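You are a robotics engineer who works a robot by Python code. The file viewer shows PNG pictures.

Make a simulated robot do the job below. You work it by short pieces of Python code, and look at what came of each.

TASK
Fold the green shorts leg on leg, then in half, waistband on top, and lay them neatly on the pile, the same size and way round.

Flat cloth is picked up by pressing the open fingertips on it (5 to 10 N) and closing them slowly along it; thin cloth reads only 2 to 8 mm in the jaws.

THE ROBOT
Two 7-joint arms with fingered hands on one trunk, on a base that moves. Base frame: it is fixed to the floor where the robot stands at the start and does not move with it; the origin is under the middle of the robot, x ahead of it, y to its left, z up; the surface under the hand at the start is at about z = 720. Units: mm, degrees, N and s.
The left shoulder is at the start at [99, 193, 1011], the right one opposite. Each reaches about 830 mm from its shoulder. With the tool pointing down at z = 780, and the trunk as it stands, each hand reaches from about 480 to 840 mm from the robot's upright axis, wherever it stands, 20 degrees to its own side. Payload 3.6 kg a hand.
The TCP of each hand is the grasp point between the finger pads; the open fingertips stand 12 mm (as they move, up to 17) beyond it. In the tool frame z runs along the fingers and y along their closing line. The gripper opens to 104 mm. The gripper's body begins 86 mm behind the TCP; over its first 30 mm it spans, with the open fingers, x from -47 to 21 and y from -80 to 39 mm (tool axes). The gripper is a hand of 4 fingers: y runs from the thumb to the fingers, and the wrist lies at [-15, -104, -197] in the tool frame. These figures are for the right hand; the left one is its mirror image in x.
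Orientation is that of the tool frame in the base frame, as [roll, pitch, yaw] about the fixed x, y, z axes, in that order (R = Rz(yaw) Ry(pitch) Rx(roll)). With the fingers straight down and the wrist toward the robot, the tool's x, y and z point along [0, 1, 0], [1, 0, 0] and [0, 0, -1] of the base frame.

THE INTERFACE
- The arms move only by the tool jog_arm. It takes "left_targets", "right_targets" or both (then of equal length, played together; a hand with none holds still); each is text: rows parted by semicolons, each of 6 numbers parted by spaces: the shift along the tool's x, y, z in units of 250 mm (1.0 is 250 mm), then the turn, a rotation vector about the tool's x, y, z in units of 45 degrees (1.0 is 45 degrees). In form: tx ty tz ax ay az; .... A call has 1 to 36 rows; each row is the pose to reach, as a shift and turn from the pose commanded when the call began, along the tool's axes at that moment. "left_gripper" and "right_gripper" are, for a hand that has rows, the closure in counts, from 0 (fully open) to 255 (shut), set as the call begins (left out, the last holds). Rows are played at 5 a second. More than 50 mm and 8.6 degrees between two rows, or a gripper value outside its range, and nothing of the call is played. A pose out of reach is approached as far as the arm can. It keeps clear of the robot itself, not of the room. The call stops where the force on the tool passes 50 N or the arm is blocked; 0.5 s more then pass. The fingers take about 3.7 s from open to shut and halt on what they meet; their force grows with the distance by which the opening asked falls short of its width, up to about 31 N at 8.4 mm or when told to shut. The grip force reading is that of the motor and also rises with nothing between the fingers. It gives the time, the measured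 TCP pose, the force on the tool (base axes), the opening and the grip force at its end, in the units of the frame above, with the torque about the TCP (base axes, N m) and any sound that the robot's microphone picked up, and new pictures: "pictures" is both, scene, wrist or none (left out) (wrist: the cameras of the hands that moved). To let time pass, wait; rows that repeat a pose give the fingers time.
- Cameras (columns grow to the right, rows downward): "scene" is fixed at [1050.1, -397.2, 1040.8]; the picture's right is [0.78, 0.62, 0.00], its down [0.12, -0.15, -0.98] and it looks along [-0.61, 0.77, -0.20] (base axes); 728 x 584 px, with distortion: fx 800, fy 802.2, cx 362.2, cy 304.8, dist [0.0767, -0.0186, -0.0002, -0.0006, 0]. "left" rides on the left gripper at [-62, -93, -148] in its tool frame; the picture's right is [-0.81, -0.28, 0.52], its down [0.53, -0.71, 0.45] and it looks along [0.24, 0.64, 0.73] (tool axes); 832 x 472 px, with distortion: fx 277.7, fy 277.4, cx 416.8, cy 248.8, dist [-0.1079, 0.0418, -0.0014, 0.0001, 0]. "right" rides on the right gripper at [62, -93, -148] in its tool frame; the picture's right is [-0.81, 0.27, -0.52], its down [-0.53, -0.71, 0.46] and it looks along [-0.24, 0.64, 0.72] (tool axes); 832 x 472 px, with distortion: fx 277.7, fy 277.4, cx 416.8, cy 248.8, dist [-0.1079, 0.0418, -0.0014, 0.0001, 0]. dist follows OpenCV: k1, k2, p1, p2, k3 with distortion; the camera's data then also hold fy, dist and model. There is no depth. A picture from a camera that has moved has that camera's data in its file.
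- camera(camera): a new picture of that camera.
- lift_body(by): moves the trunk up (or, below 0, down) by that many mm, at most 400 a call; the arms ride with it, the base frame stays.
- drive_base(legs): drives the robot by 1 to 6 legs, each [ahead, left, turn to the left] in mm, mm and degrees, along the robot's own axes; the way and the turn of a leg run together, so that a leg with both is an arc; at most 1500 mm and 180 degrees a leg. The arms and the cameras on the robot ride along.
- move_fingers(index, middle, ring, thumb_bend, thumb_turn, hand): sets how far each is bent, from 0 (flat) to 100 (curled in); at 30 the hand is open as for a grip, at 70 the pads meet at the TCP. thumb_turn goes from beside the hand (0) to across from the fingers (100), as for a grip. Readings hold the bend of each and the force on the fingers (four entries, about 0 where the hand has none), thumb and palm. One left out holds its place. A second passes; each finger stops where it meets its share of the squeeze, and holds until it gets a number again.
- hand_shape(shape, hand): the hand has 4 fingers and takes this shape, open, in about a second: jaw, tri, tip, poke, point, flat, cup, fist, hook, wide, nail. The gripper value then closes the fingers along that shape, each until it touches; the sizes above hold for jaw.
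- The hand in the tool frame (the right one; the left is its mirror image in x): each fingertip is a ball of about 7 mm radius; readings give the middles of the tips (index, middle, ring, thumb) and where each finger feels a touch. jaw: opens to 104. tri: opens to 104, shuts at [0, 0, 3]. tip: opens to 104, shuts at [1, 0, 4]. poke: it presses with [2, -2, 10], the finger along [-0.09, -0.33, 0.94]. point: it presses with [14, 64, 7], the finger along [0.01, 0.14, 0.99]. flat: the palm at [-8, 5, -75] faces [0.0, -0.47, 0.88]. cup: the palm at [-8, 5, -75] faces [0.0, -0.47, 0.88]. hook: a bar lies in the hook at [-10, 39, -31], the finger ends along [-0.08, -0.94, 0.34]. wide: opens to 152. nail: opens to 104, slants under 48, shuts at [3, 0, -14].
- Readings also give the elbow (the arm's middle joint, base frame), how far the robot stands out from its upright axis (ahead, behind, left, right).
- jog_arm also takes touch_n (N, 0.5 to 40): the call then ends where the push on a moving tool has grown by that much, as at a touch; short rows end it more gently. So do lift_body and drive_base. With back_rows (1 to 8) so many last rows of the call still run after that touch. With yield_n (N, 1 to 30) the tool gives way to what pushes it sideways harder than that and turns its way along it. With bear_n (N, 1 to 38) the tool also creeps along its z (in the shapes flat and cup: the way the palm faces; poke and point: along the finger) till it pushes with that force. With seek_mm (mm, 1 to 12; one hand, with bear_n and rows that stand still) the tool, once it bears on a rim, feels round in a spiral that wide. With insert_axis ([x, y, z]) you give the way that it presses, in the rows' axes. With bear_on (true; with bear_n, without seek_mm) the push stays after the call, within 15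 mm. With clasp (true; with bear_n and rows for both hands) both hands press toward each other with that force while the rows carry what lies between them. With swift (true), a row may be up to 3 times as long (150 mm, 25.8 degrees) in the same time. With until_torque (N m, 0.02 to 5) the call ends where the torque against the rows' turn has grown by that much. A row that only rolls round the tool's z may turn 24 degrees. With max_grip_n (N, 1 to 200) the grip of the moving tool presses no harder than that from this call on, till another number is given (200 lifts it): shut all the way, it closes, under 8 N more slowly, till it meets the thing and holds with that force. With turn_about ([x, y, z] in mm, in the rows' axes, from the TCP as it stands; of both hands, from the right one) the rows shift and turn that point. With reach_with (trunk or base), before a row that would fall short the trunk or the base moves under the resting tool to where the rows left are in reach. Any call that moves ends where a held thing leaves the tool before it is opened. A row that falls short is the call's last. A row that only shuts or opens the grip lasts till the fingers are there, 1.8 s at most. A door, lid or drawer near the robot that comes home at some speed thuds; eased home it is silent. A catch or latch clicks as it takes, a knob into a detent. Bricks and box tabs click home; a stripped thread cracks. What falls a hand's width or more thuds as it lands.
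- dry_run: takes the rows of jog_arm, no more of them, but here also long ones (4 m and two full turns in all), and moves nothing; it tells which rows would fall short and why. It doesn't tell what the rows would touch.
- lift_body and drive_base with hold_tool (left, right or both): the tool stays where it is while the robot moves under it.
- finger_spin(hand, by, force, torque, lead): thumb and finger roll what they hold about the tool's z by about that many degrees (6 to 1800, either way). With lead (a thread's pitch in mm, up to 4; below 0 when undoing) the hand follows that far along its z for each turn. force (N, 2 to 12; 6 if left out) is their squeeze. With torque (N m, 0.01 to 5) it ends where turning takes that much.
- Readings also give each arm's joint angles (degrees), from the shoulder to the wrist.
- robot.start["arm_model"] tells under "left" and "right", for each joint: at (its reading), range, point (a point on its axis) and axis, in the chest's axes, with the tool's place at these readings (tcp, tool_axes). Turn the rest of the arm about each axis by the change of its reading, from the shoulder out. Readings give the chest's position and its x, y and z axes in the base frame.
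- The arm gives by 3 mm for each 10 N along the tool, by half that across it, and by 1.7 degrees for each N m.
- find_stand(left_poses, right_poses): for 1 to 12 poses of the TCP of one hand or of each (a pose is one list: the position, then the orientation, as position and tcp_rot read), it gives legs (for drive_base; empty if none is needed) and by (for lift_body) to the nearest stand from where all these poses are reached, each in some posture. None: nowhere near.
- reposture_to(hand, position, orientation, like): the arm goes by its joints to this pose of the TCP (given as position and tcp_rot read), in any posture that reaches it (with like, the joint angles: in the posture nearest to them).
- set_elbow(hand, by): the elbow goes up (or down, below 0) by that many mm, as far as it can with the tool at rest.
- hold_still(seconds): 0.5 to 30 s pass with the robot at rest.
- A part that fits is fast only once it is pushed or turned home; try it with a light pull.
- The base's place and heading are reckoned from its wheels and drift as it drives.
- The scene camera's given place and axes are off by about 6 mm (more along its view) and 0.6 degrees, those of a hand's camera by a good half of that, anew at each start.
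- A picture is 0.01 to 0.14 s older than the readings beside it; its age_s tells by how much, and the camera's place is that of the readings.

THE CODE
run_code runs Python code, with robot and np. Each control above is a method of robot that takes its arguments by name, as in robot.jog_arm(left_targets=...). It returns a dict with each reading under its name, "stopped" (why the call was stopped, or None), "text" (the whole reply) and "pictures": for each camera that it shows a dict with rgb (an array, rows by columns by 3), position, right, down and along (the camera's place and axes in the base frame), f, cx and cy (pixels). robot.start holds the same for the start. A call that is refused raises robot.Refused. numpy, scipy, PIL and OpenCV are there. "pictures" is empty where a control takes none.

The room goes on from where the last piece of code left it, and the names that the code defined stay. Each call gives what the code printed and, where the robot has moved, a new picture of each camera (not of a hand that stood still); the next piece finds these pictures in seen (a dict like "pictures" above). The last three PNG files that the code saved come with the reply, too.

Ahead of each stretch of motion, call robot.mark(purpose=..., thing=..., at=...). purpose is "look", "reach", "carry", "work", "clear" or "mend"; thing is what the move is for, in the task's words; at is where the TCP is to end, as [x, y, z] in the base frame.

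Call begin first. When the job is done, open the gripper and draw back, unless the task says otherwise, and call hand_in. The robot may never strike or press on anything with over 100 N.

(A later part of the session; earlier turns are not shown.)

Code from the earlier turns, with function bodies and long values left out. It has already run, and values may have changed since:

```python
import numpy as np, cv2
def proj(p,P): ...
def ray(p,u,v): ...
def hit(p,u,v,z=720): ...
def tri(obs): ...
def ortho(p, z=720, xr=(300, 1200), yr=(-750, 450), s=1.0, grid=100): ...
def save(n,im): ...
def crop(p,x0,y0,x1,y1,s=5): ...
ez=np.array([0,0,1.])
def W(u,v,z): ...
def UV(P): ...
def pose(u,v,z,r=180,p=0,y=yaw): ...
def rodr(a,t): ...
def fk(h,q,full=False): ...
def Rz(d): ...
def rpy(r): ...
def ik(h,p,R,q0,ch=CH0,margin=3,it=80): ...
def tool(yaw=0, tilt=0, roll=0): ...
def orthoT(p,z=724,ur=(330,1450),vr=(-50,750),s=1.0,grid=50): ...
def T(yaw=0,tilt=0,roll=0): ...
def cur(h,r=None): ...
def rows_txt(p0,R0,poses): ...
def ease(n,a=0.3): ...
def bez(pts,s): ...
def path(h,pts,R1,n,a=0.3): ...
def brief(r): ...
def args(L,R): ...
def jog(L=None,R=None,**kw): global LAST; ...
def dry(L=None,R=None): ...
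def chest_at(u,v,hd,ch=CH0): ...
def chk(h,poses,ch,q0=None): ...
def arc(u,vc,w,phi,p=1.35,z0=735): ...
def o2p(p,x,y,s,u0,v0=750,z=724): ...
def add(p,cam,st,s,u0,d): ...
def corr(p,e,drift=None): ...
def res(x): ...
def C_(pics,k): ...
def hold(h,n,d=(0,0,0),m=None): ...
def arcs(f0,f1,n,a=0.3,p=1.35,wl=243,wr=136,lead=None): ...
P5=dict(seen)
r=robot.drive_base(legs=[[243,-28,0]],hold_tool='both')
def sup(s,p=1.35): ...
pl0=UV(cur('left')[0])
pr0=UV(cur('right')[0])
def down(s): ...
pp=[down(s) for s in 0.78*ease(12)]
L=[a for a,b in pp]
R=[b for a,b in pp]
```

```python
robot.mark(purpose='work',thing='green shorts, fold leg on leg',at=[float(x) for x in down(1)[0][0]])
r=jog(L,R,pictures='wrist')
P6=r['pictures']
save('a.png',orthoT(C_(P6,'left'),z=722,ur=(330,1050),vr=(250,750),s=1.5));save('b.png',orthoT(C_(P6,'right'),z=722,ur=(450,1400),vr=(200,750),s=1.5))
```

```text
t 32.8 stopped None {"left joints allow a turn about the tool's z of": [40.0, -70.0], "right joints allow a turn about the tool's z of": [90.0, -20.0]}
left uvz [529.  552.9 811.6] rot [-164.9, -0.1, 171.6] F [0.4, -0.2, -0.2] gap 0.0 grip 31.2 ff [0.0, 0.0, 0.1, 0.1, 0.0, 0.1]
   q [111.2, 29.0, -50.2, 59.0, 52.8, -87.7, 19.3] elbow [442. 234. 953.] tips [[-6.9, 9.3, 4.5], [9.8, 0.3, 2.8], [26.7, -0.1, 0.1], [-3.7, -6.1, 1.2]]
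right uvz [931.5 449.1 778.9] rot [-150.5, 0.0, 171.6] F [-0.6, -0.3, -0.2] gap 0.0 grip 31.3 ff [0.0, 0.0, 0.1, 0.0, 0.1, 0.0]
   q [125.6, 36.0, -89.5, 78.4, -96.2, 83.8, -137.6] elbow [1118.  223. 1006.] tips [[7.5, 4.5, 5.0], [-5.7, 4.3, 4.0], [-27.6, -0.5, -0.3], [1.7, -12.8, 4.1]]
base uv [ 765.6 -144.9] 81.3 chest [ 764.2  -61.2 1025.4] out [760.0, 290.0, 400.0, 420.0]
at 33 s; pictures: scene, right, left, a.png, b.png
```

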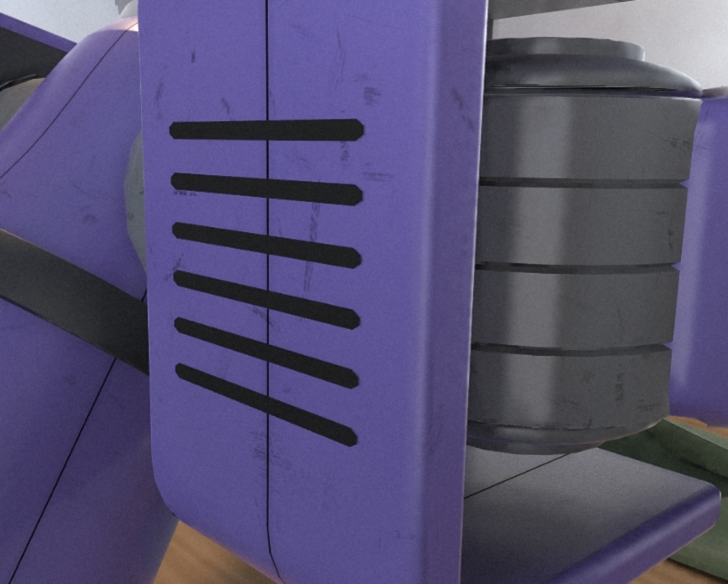

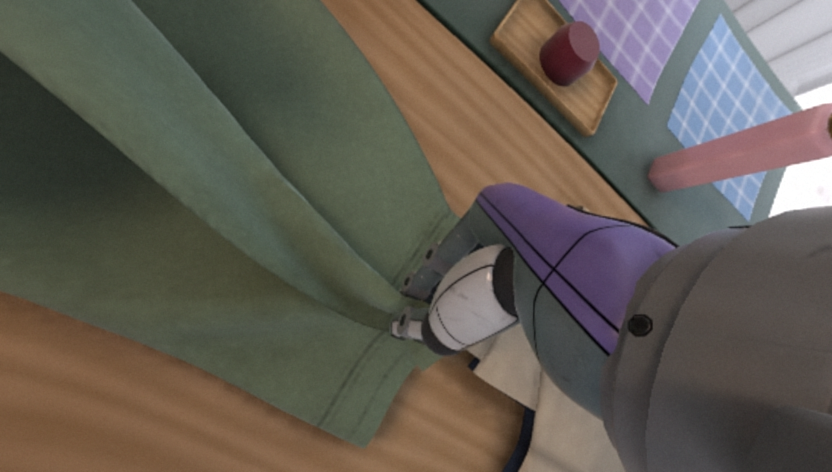

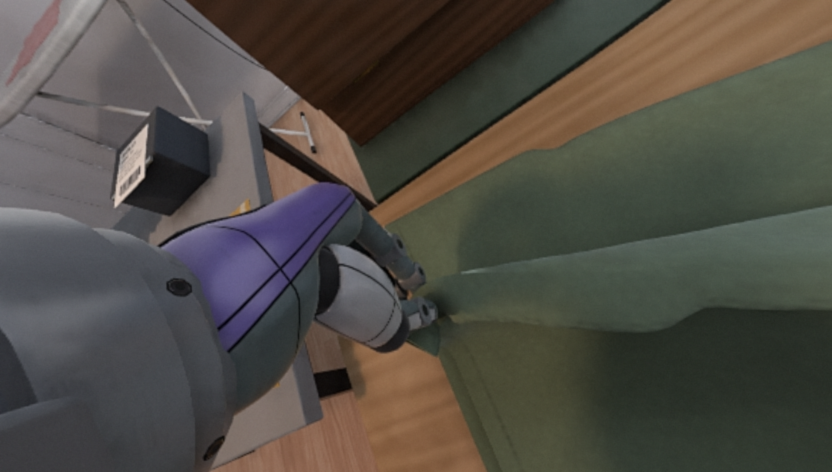

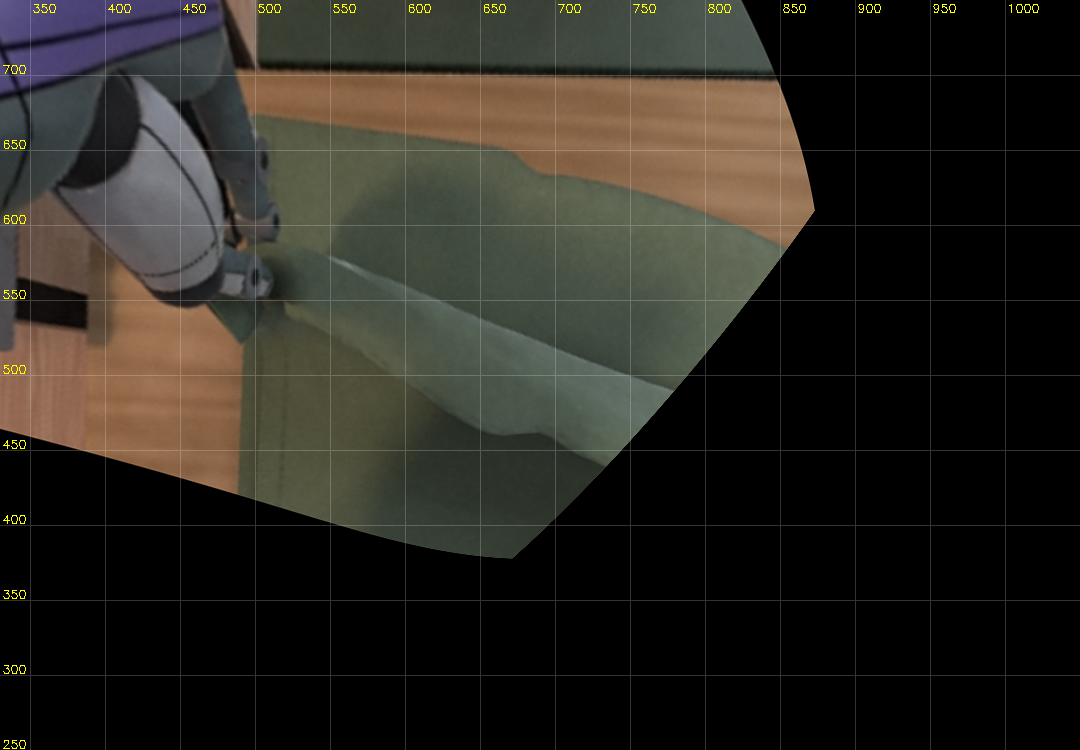

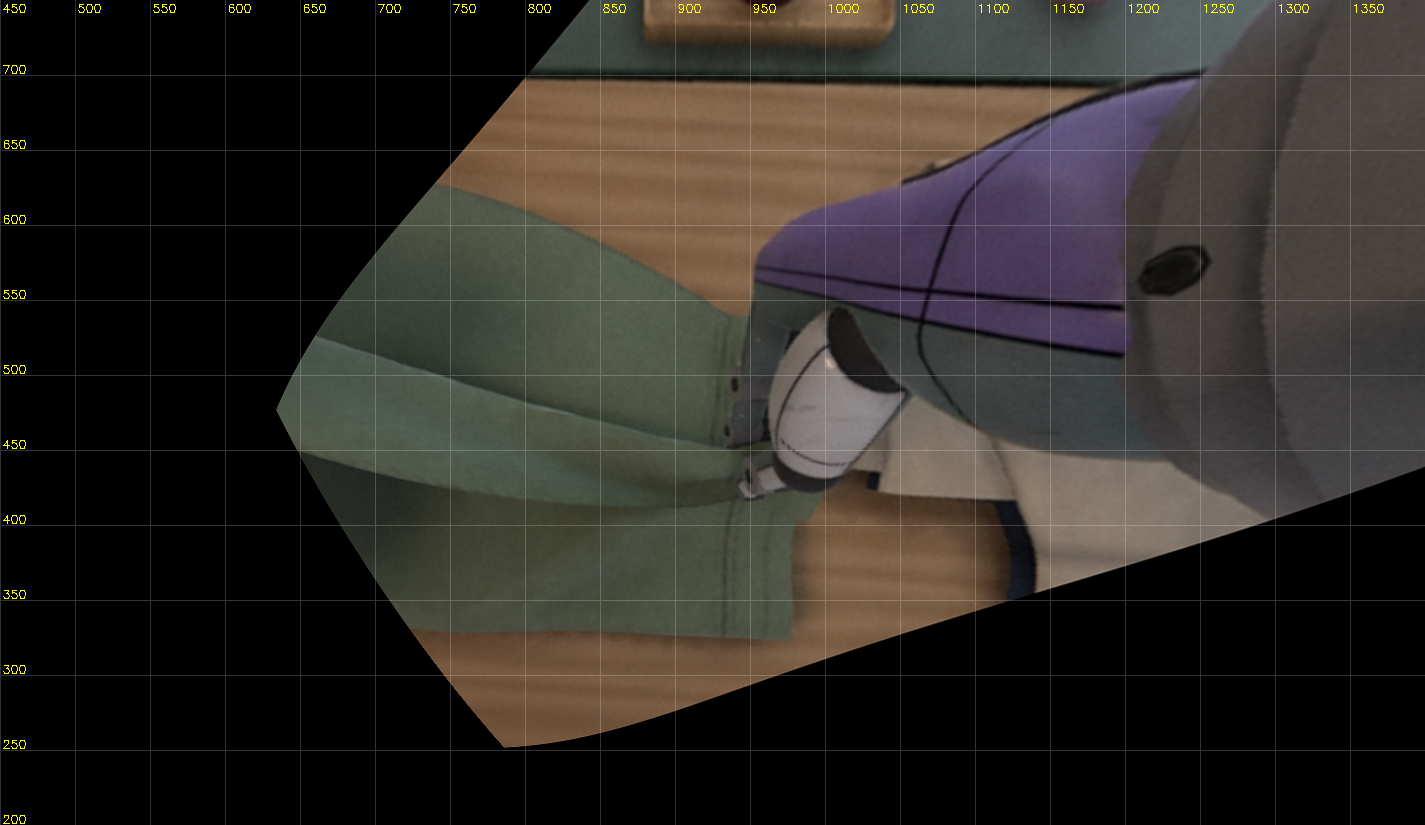

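```python
save('a.png',crop(P6['left'],350,150,832,472,3));save('b.png',crop(P6['right'],0,0,560,472,2.5))
```

```text
at 33 s; pictures: a.png, b.png
```

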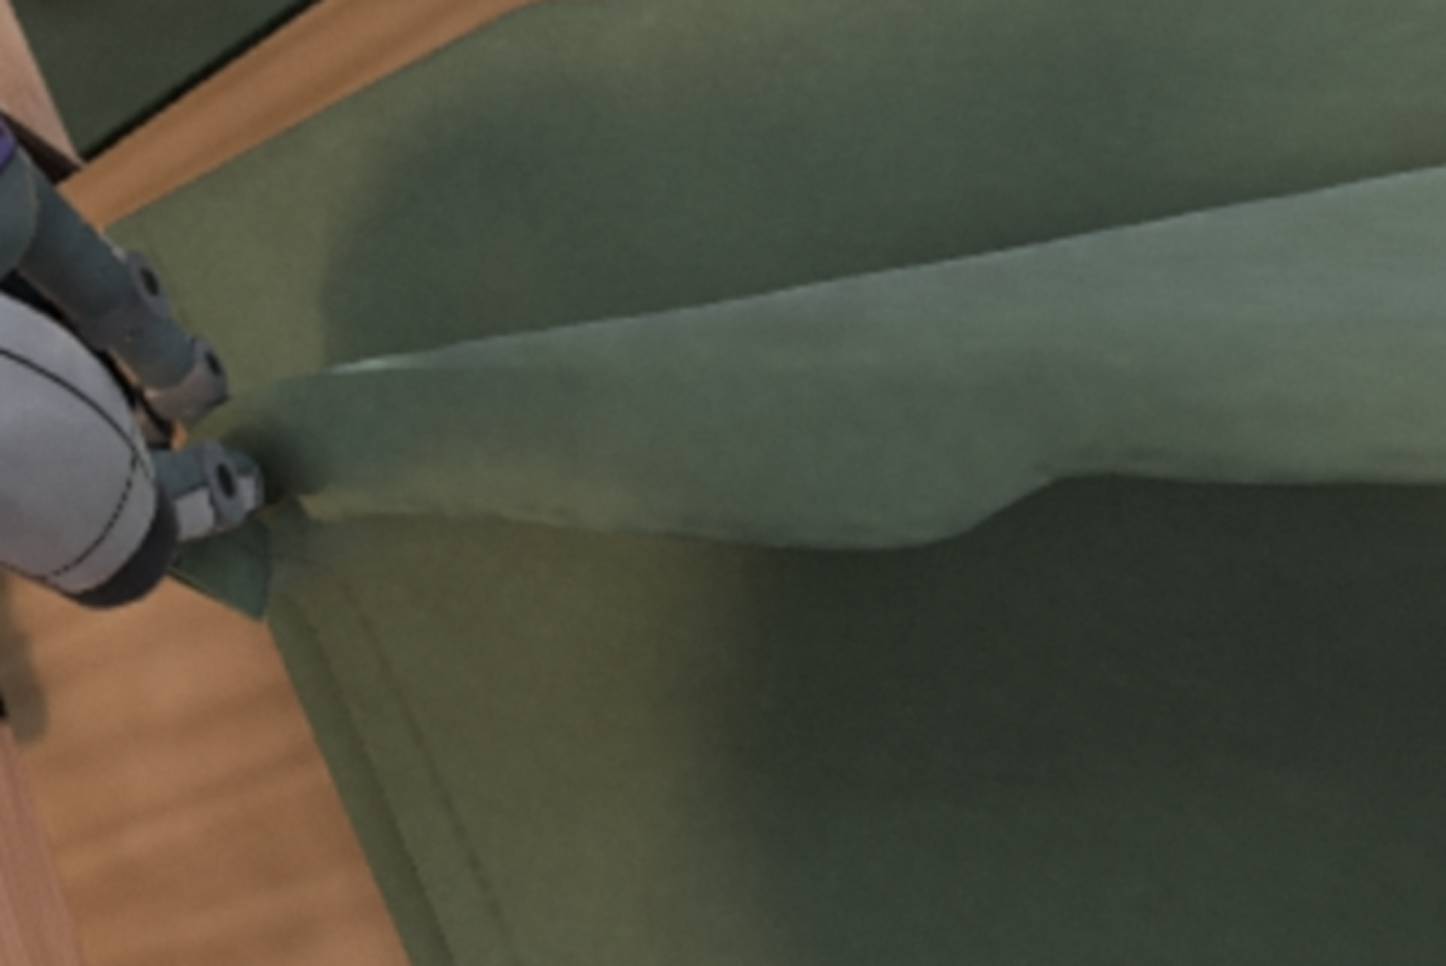

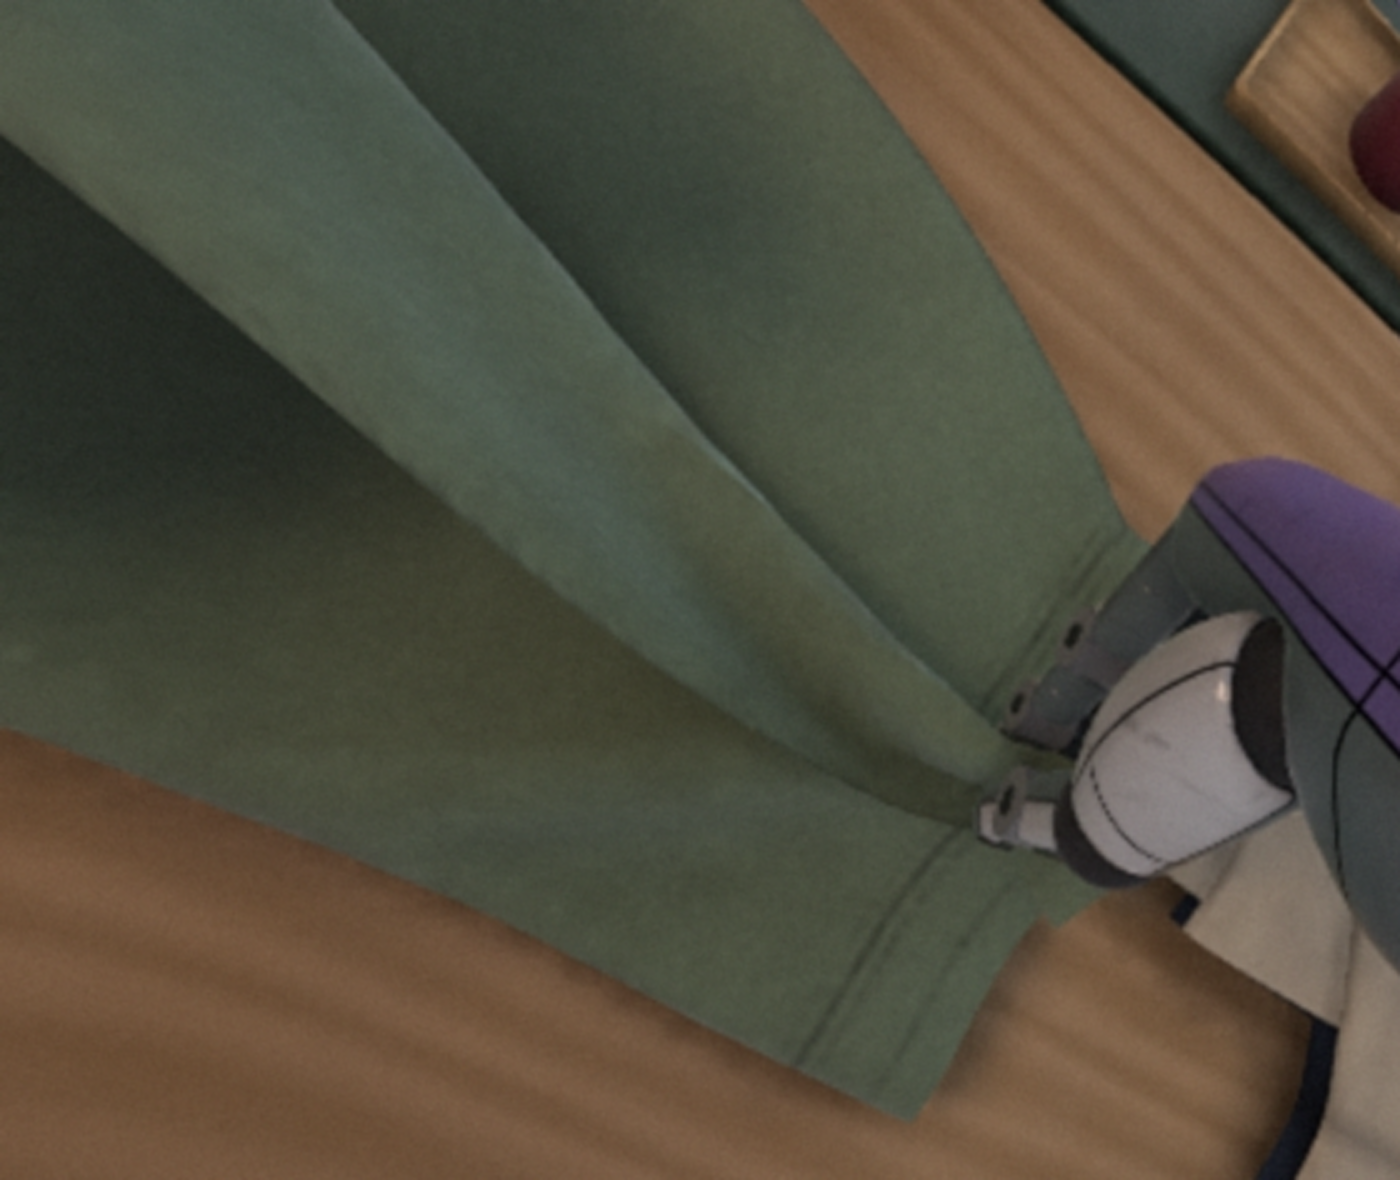

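```python
L=path('left',[W(528,592,785),W(527,606,748)],T(0,-11),7)
R=path('right',[W(931,472,770),W(931,483,750)],T(0,-45),7)
d=dry(L,R)
if 'every row' in d['text']:
    robot.mark(purpose='work',thing='green shorts, fold leg on leg',at=[float(x) for x in L[-1][0]])
    r=jog(L,R,pictures='wrist');P7=r['pictures']
    save('a.png',orthoT(C_(P7,'left'),z=726,ur=(330,1050),vr=(250,750),s=1.5));save('b.png',orthoT(C_(P7,'right'),z=726,ur=(450,1400),vr=(200,750),s=1.5))
```

```text
every row is in reach
left fingertips at the last pose, as now bent (base frame): [[618.0, 530.0, 742.0], [600.0, 524.0, 745.0], [583.0, 527.0, 748.0], [613.0, 516.0, 749.0]]
right fingertips at the last pose, as now bent (base frame): [[985.0, 342.0, 744.0], [998.0, 341.0, 745.0], [1019.0, 338.0, 750.0], [988.0, 331.0, 757.0]]
t 34.7 stopped None {"left joints allow a turn about the tool's z of": [10.0, -40.0], "right joints allow a turn about the tool's z of": [20.0, 0.0]}
left uvz [527.4 606.2 748.7] rot [-169.0, 0.1, 171.4] F [0.3, -0.9, 0.0] gap 0.0 grip 31.3 ff [0.0, 0.1, 0.0, 0.0, 0.1, 0.1]
   q [111.9, 18.9, -50.4, 33.8, 49.6, -69.9, 8.6] elbow [493. 253. 951.] tips [[-6.9, 9.3, 4.5], [9.8, 0.3, 2.8], [26.7, -0.1, 0.1], [-3.7, -6.1, 1.2]]
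right uvz [930.3 483.1 750.3] rot [-134.9, 0.1, 171.5] F [-0.6, -0.2, -0.2] gap 0.0 grip 31.6 ff [0.0, 0.0, 0.0, 0.0, 0.0, 0.0]
   q [122.5, 11.1, -90.0, 26.2, -89.2, 93.2, -165.1] elbow [990. 264. 987.] tips [[7.5, 4.5, 5.0], [-5.7, 4.3, 4.0], [-27.6, -0.5, -0.3], [1.7, -12.8, 4.1]]
base uv [ 765.6 -144.9] 81.3 chest [ 764.2  -61.2 1025.4] out [810.0, 290.0, 340.0, 280.0]
at 35 s; pictures: scene, right, left, a.png, b.png
```

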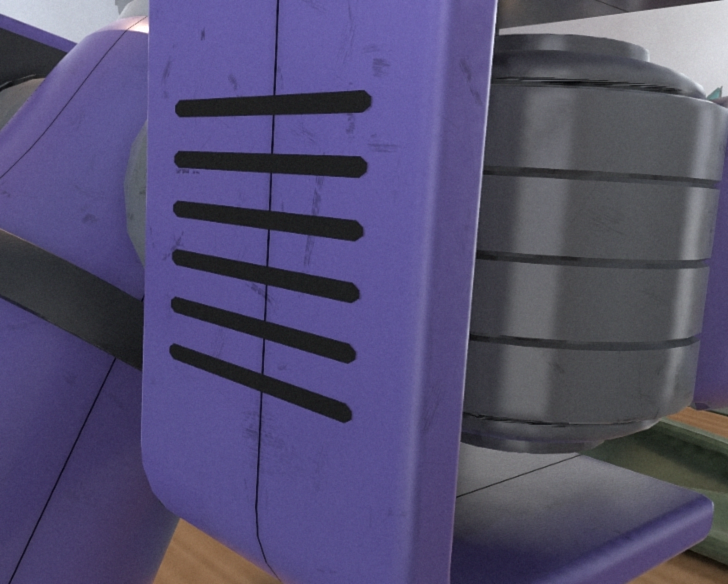

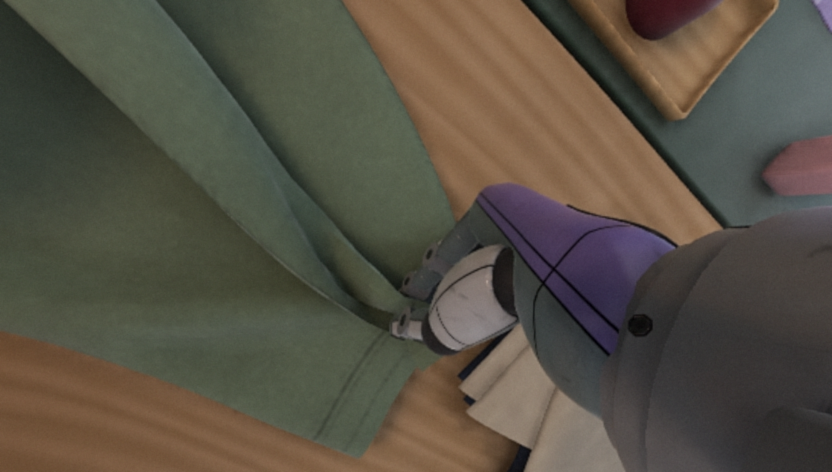

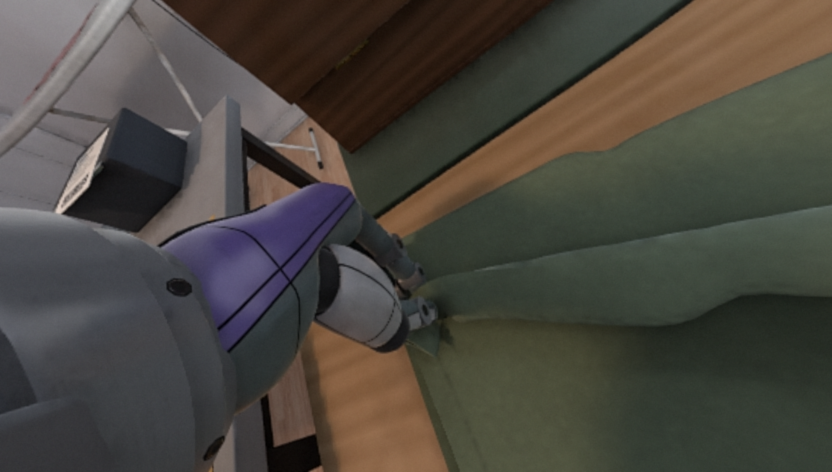

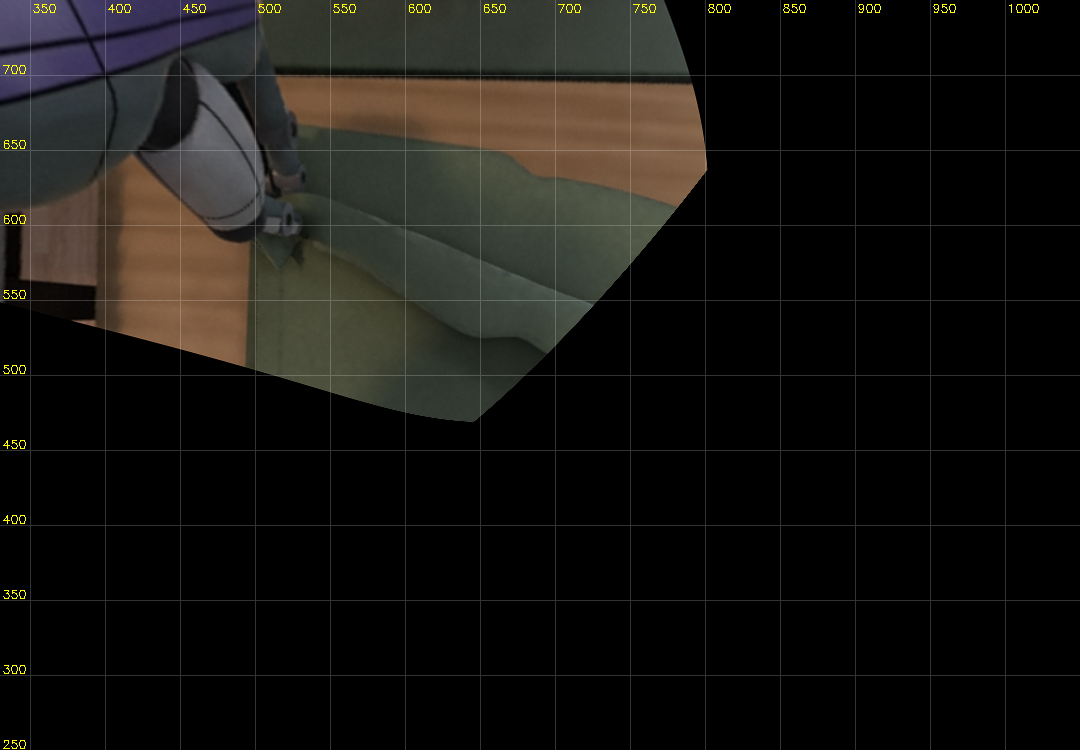

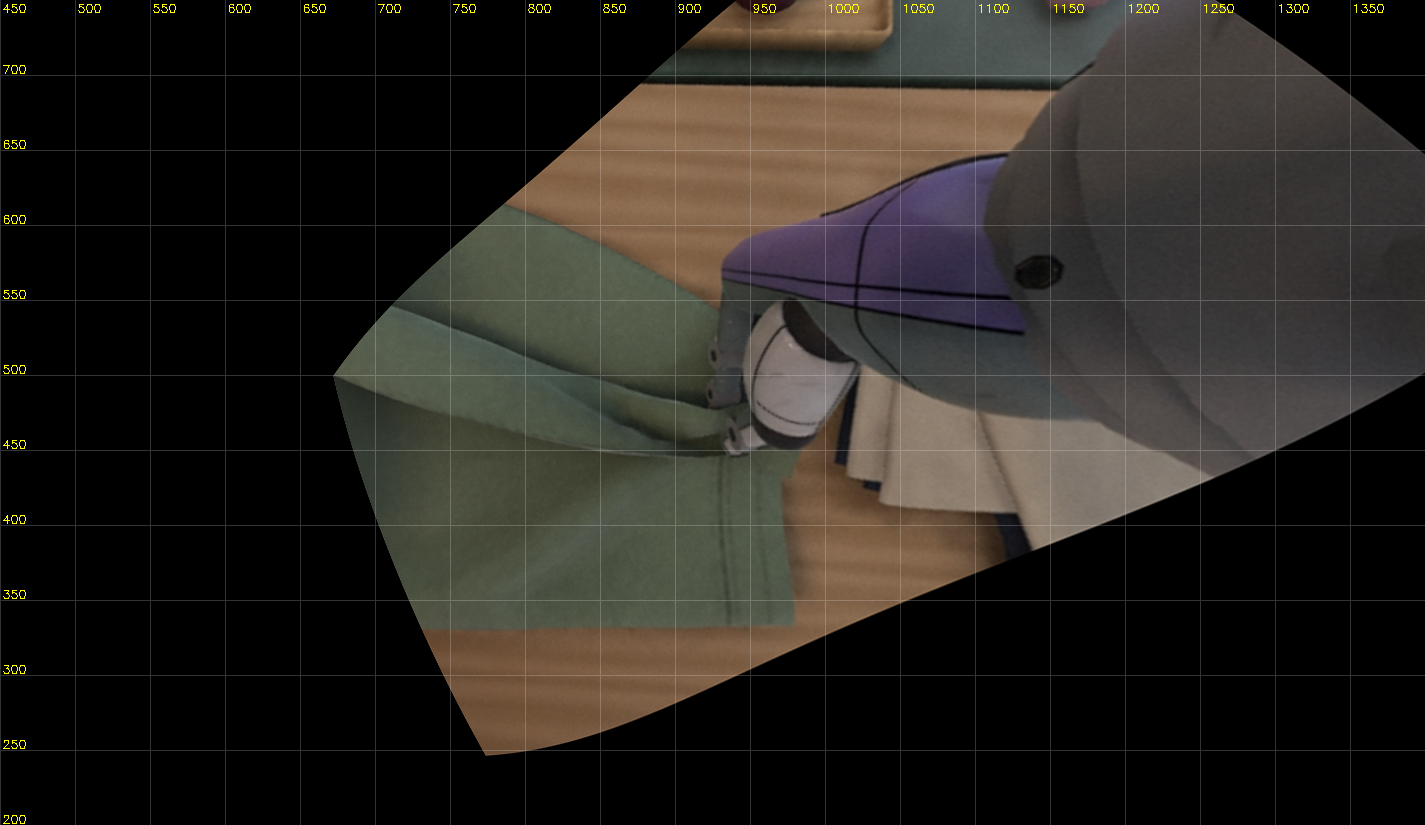

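```python
pl,Rl=cur('left');pr,Rr=cur('right')
L=[(pl,Rl)]*4+path('left',[W(527,612,800),W(545,560,880)],T(0,0),9)
R=[(pr+ez*k,Rr) for k in (0.5,1.5,3,5)]+path('right',[W(931,495,810),W(925,450,890)],T(0,-10),9)
d=dry(L,R)
if 'every row' in d['text']:
    robot.mark(purpose='clear',thing='green shorts',at=[float(x) for x in L[-1][0]])
    r=jog(L,R,left_gripper=150,right_gripper=150,pictures='wrist');P8=r['pictures']
    save('a.png',orthoT(C_(P8,'left'),z=726,ur=(330,1150),vr=(250,750),s=1.5));save('b.png',orthoT(C_(P8,'right'),z=726,ur=(450,1400),vr=(200,750),s=1.5))
```

```text
every row is in reach
left fingertips at the last pose, as now bent (base frame): [[629.0, 482.0, 875.0], [611.0, 476.0, 877.0], [594.0, 478.0, 880.0], [624.0, 468.0, 878.0]]
right fingertips at the last pose, as now bent (base frame): [[975.0, 314.0, 885.0], [988.0, 313.0, 886.0], [1010.0, 306.0, 890.0], [978.0, 297.0, 888.0]]
t 38.9 stopped None {"left joints allow a turn about the tool's z of": [70.0, -90.0], "right joints allow a turn about the tool's z of": [110.0, -30.0]}
left uvz [545.  559.6 879.8] rot [-180.0, -0.1, 171.7] F [0.0, -0.3, -0.4] gap 43.6 grip 0.0 ff [0.0, 0.0, 0.1, 0.1, 0.1, 0.0]
   q [109.5, 33.9, -45.9, 77.3, 46.9, -85.9, 27.7] elbow [416. 220. 951.] tips [[-6.2, 28.6, 3.8], [11.5, 30.0, 3.6], [28.2, 28.7, -0.6], [0.2, -30.4, 2.9]]
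right uvz [926.2 450.5 890.1] rot [-170.1, -0.2, 171.6] F [0.1, 0.0, -0.1] gap 43.4 grip 0.0 ff [0.0, 0.0, 0.0, 0.1, 0.1, 0.0]
   q [136.7, 44.4, -87.2, 98.3, -103.7, 82.3, -125.7] elbow [1155.  192. 1056.] tips [[7.6, 28.5, 3.4], [-11.7, 29.0, 5.0], [-27.7, 27.6, -0.4], [-1.2, -29.3, 3.2]]
base uv [ 765.6 -144.9] 81.3 chest [ 764.4  -61.4 1026.4] out [770.0, 290.0, 430.0, 460.0]
at 39 s; pictures: scene, right, left, a.png, b.png
```

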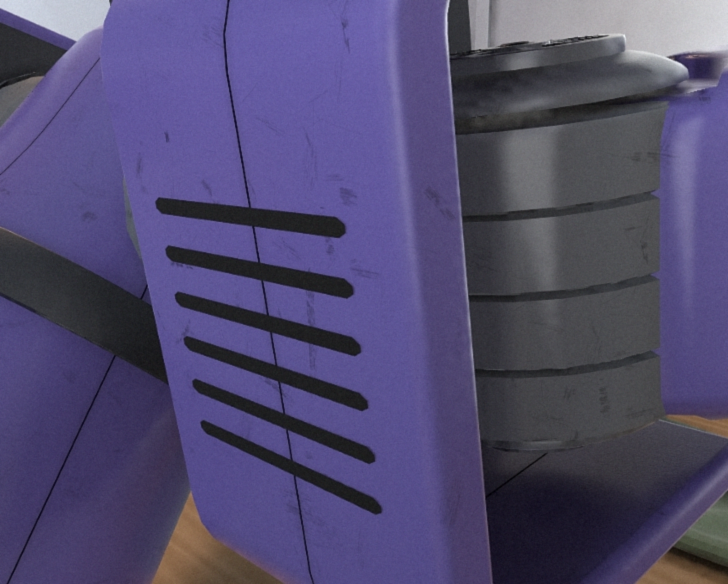

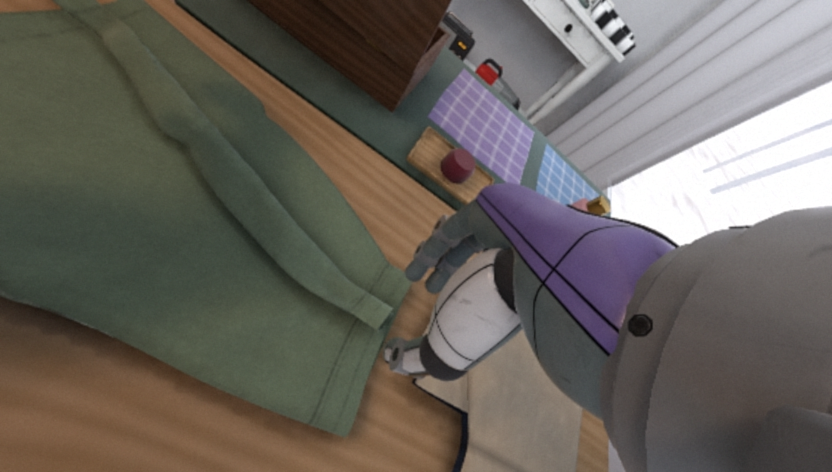

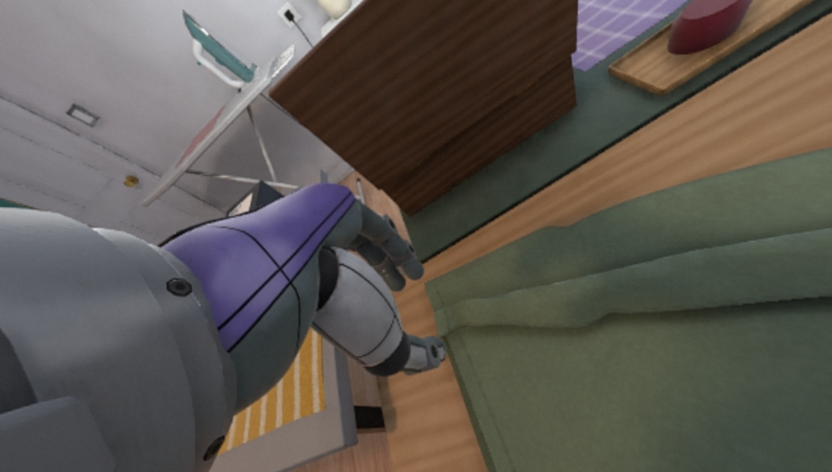

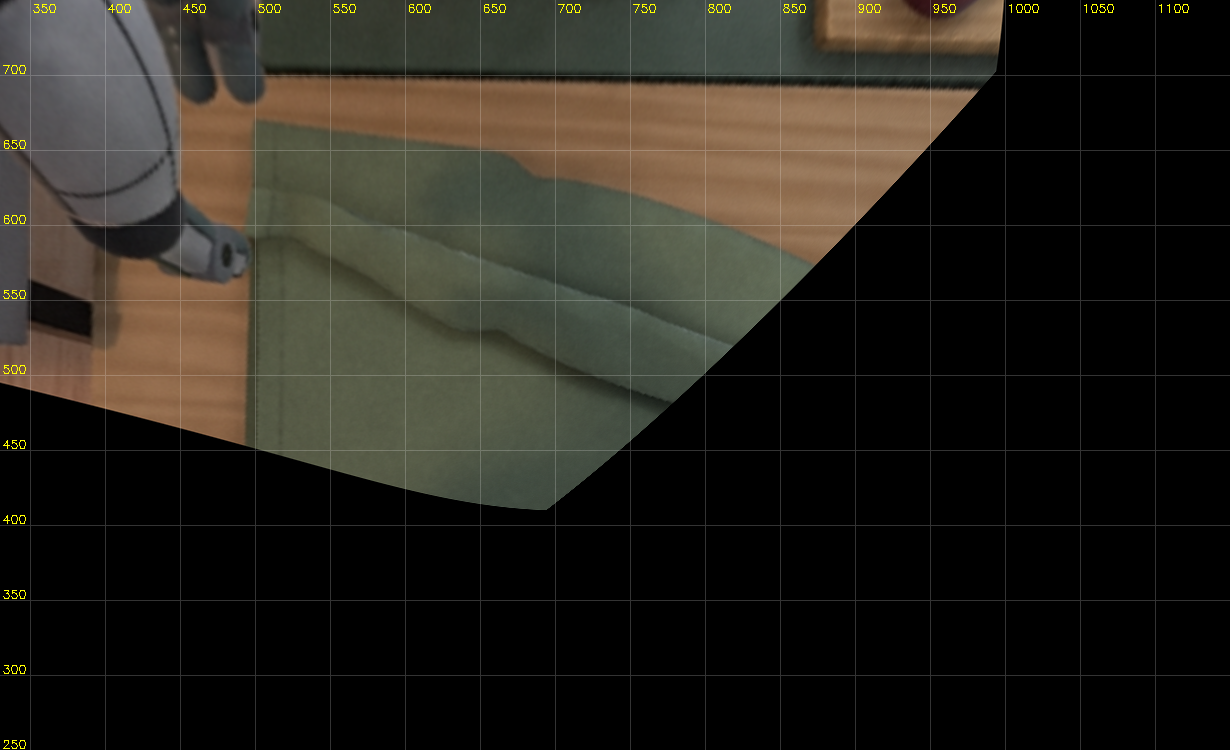

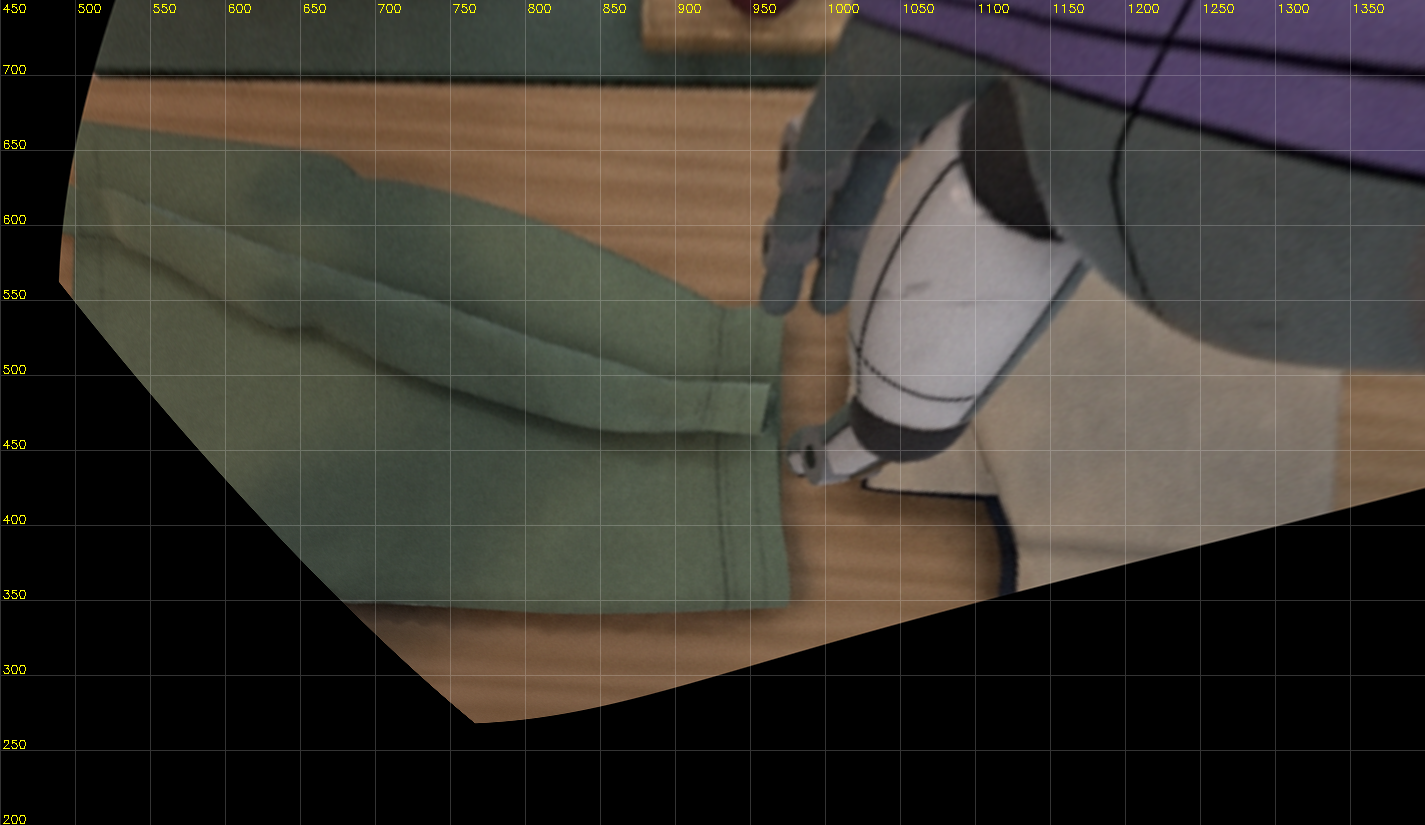

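```python
save('a.png',crop(P8['right'],0,0,480,472,2.6));save('b.png',crop(P8['left'],400,130,832,472,3))
robot.mark(purpose='mend',thing='green shorts, turned-back side edge',at=[float(x) for x in W(590,420,715)])
r=robot.hand_shape(shape='flat',hand='left');r=robot.hand_shape(shape='flat',hand='right');LAST=r;brief(r);print(r['left_bend'])
```

```text
t 40.7 stopped None {}
left uvz [545.1 559.8 879.4] rot [-180.0, -0.1, 171.7] F [-0.1, -0.3, -0.4] gap 95.9 grip 0.0 ff [0.0, 0.0, 0.0, 0.0, 0.0, 0.0]
   q [109.5, 33.8, -45.9, 77.2, 46.9, -85.9, 27.7] elbow [417. 220. 951.] tips [[-12.2, 96.5, -24.5], [10.6, 106.2, -19.2], [32.4, 98.3, -24.0], [-40.6, 57.3, -47.3]]
right uvz [926.  450.4 890.1] rot [-170.0, -0.1, 171.6] F [0.2, 0.0, 0.0] gap 95.9 grip 0.1 ff [0.0, 0.0, 0.0, 0.0, 0.1, 0.0]
   q [136.7, 44.3, -87.1, 98.2, -103.6, 82.3, -125.8] elbow [1155.  193. 1056.] tips [[11.3, 94.2, -22.5], [-11.0, 103.2, -16.2], [-32.0, 93.0, -18.9], [47.4, 53.8, -44.3]]
base uv [ 765.6 -144.9] 81.3 chest [ 764.3  -61.4 1026.4] out [820.0, 290.0, 430.0, 460.0]
[0.0, 0.0, 0.0, 32.0, 0.0]
at 41 s; pictures: scene, right, left, a.png, b.png
```

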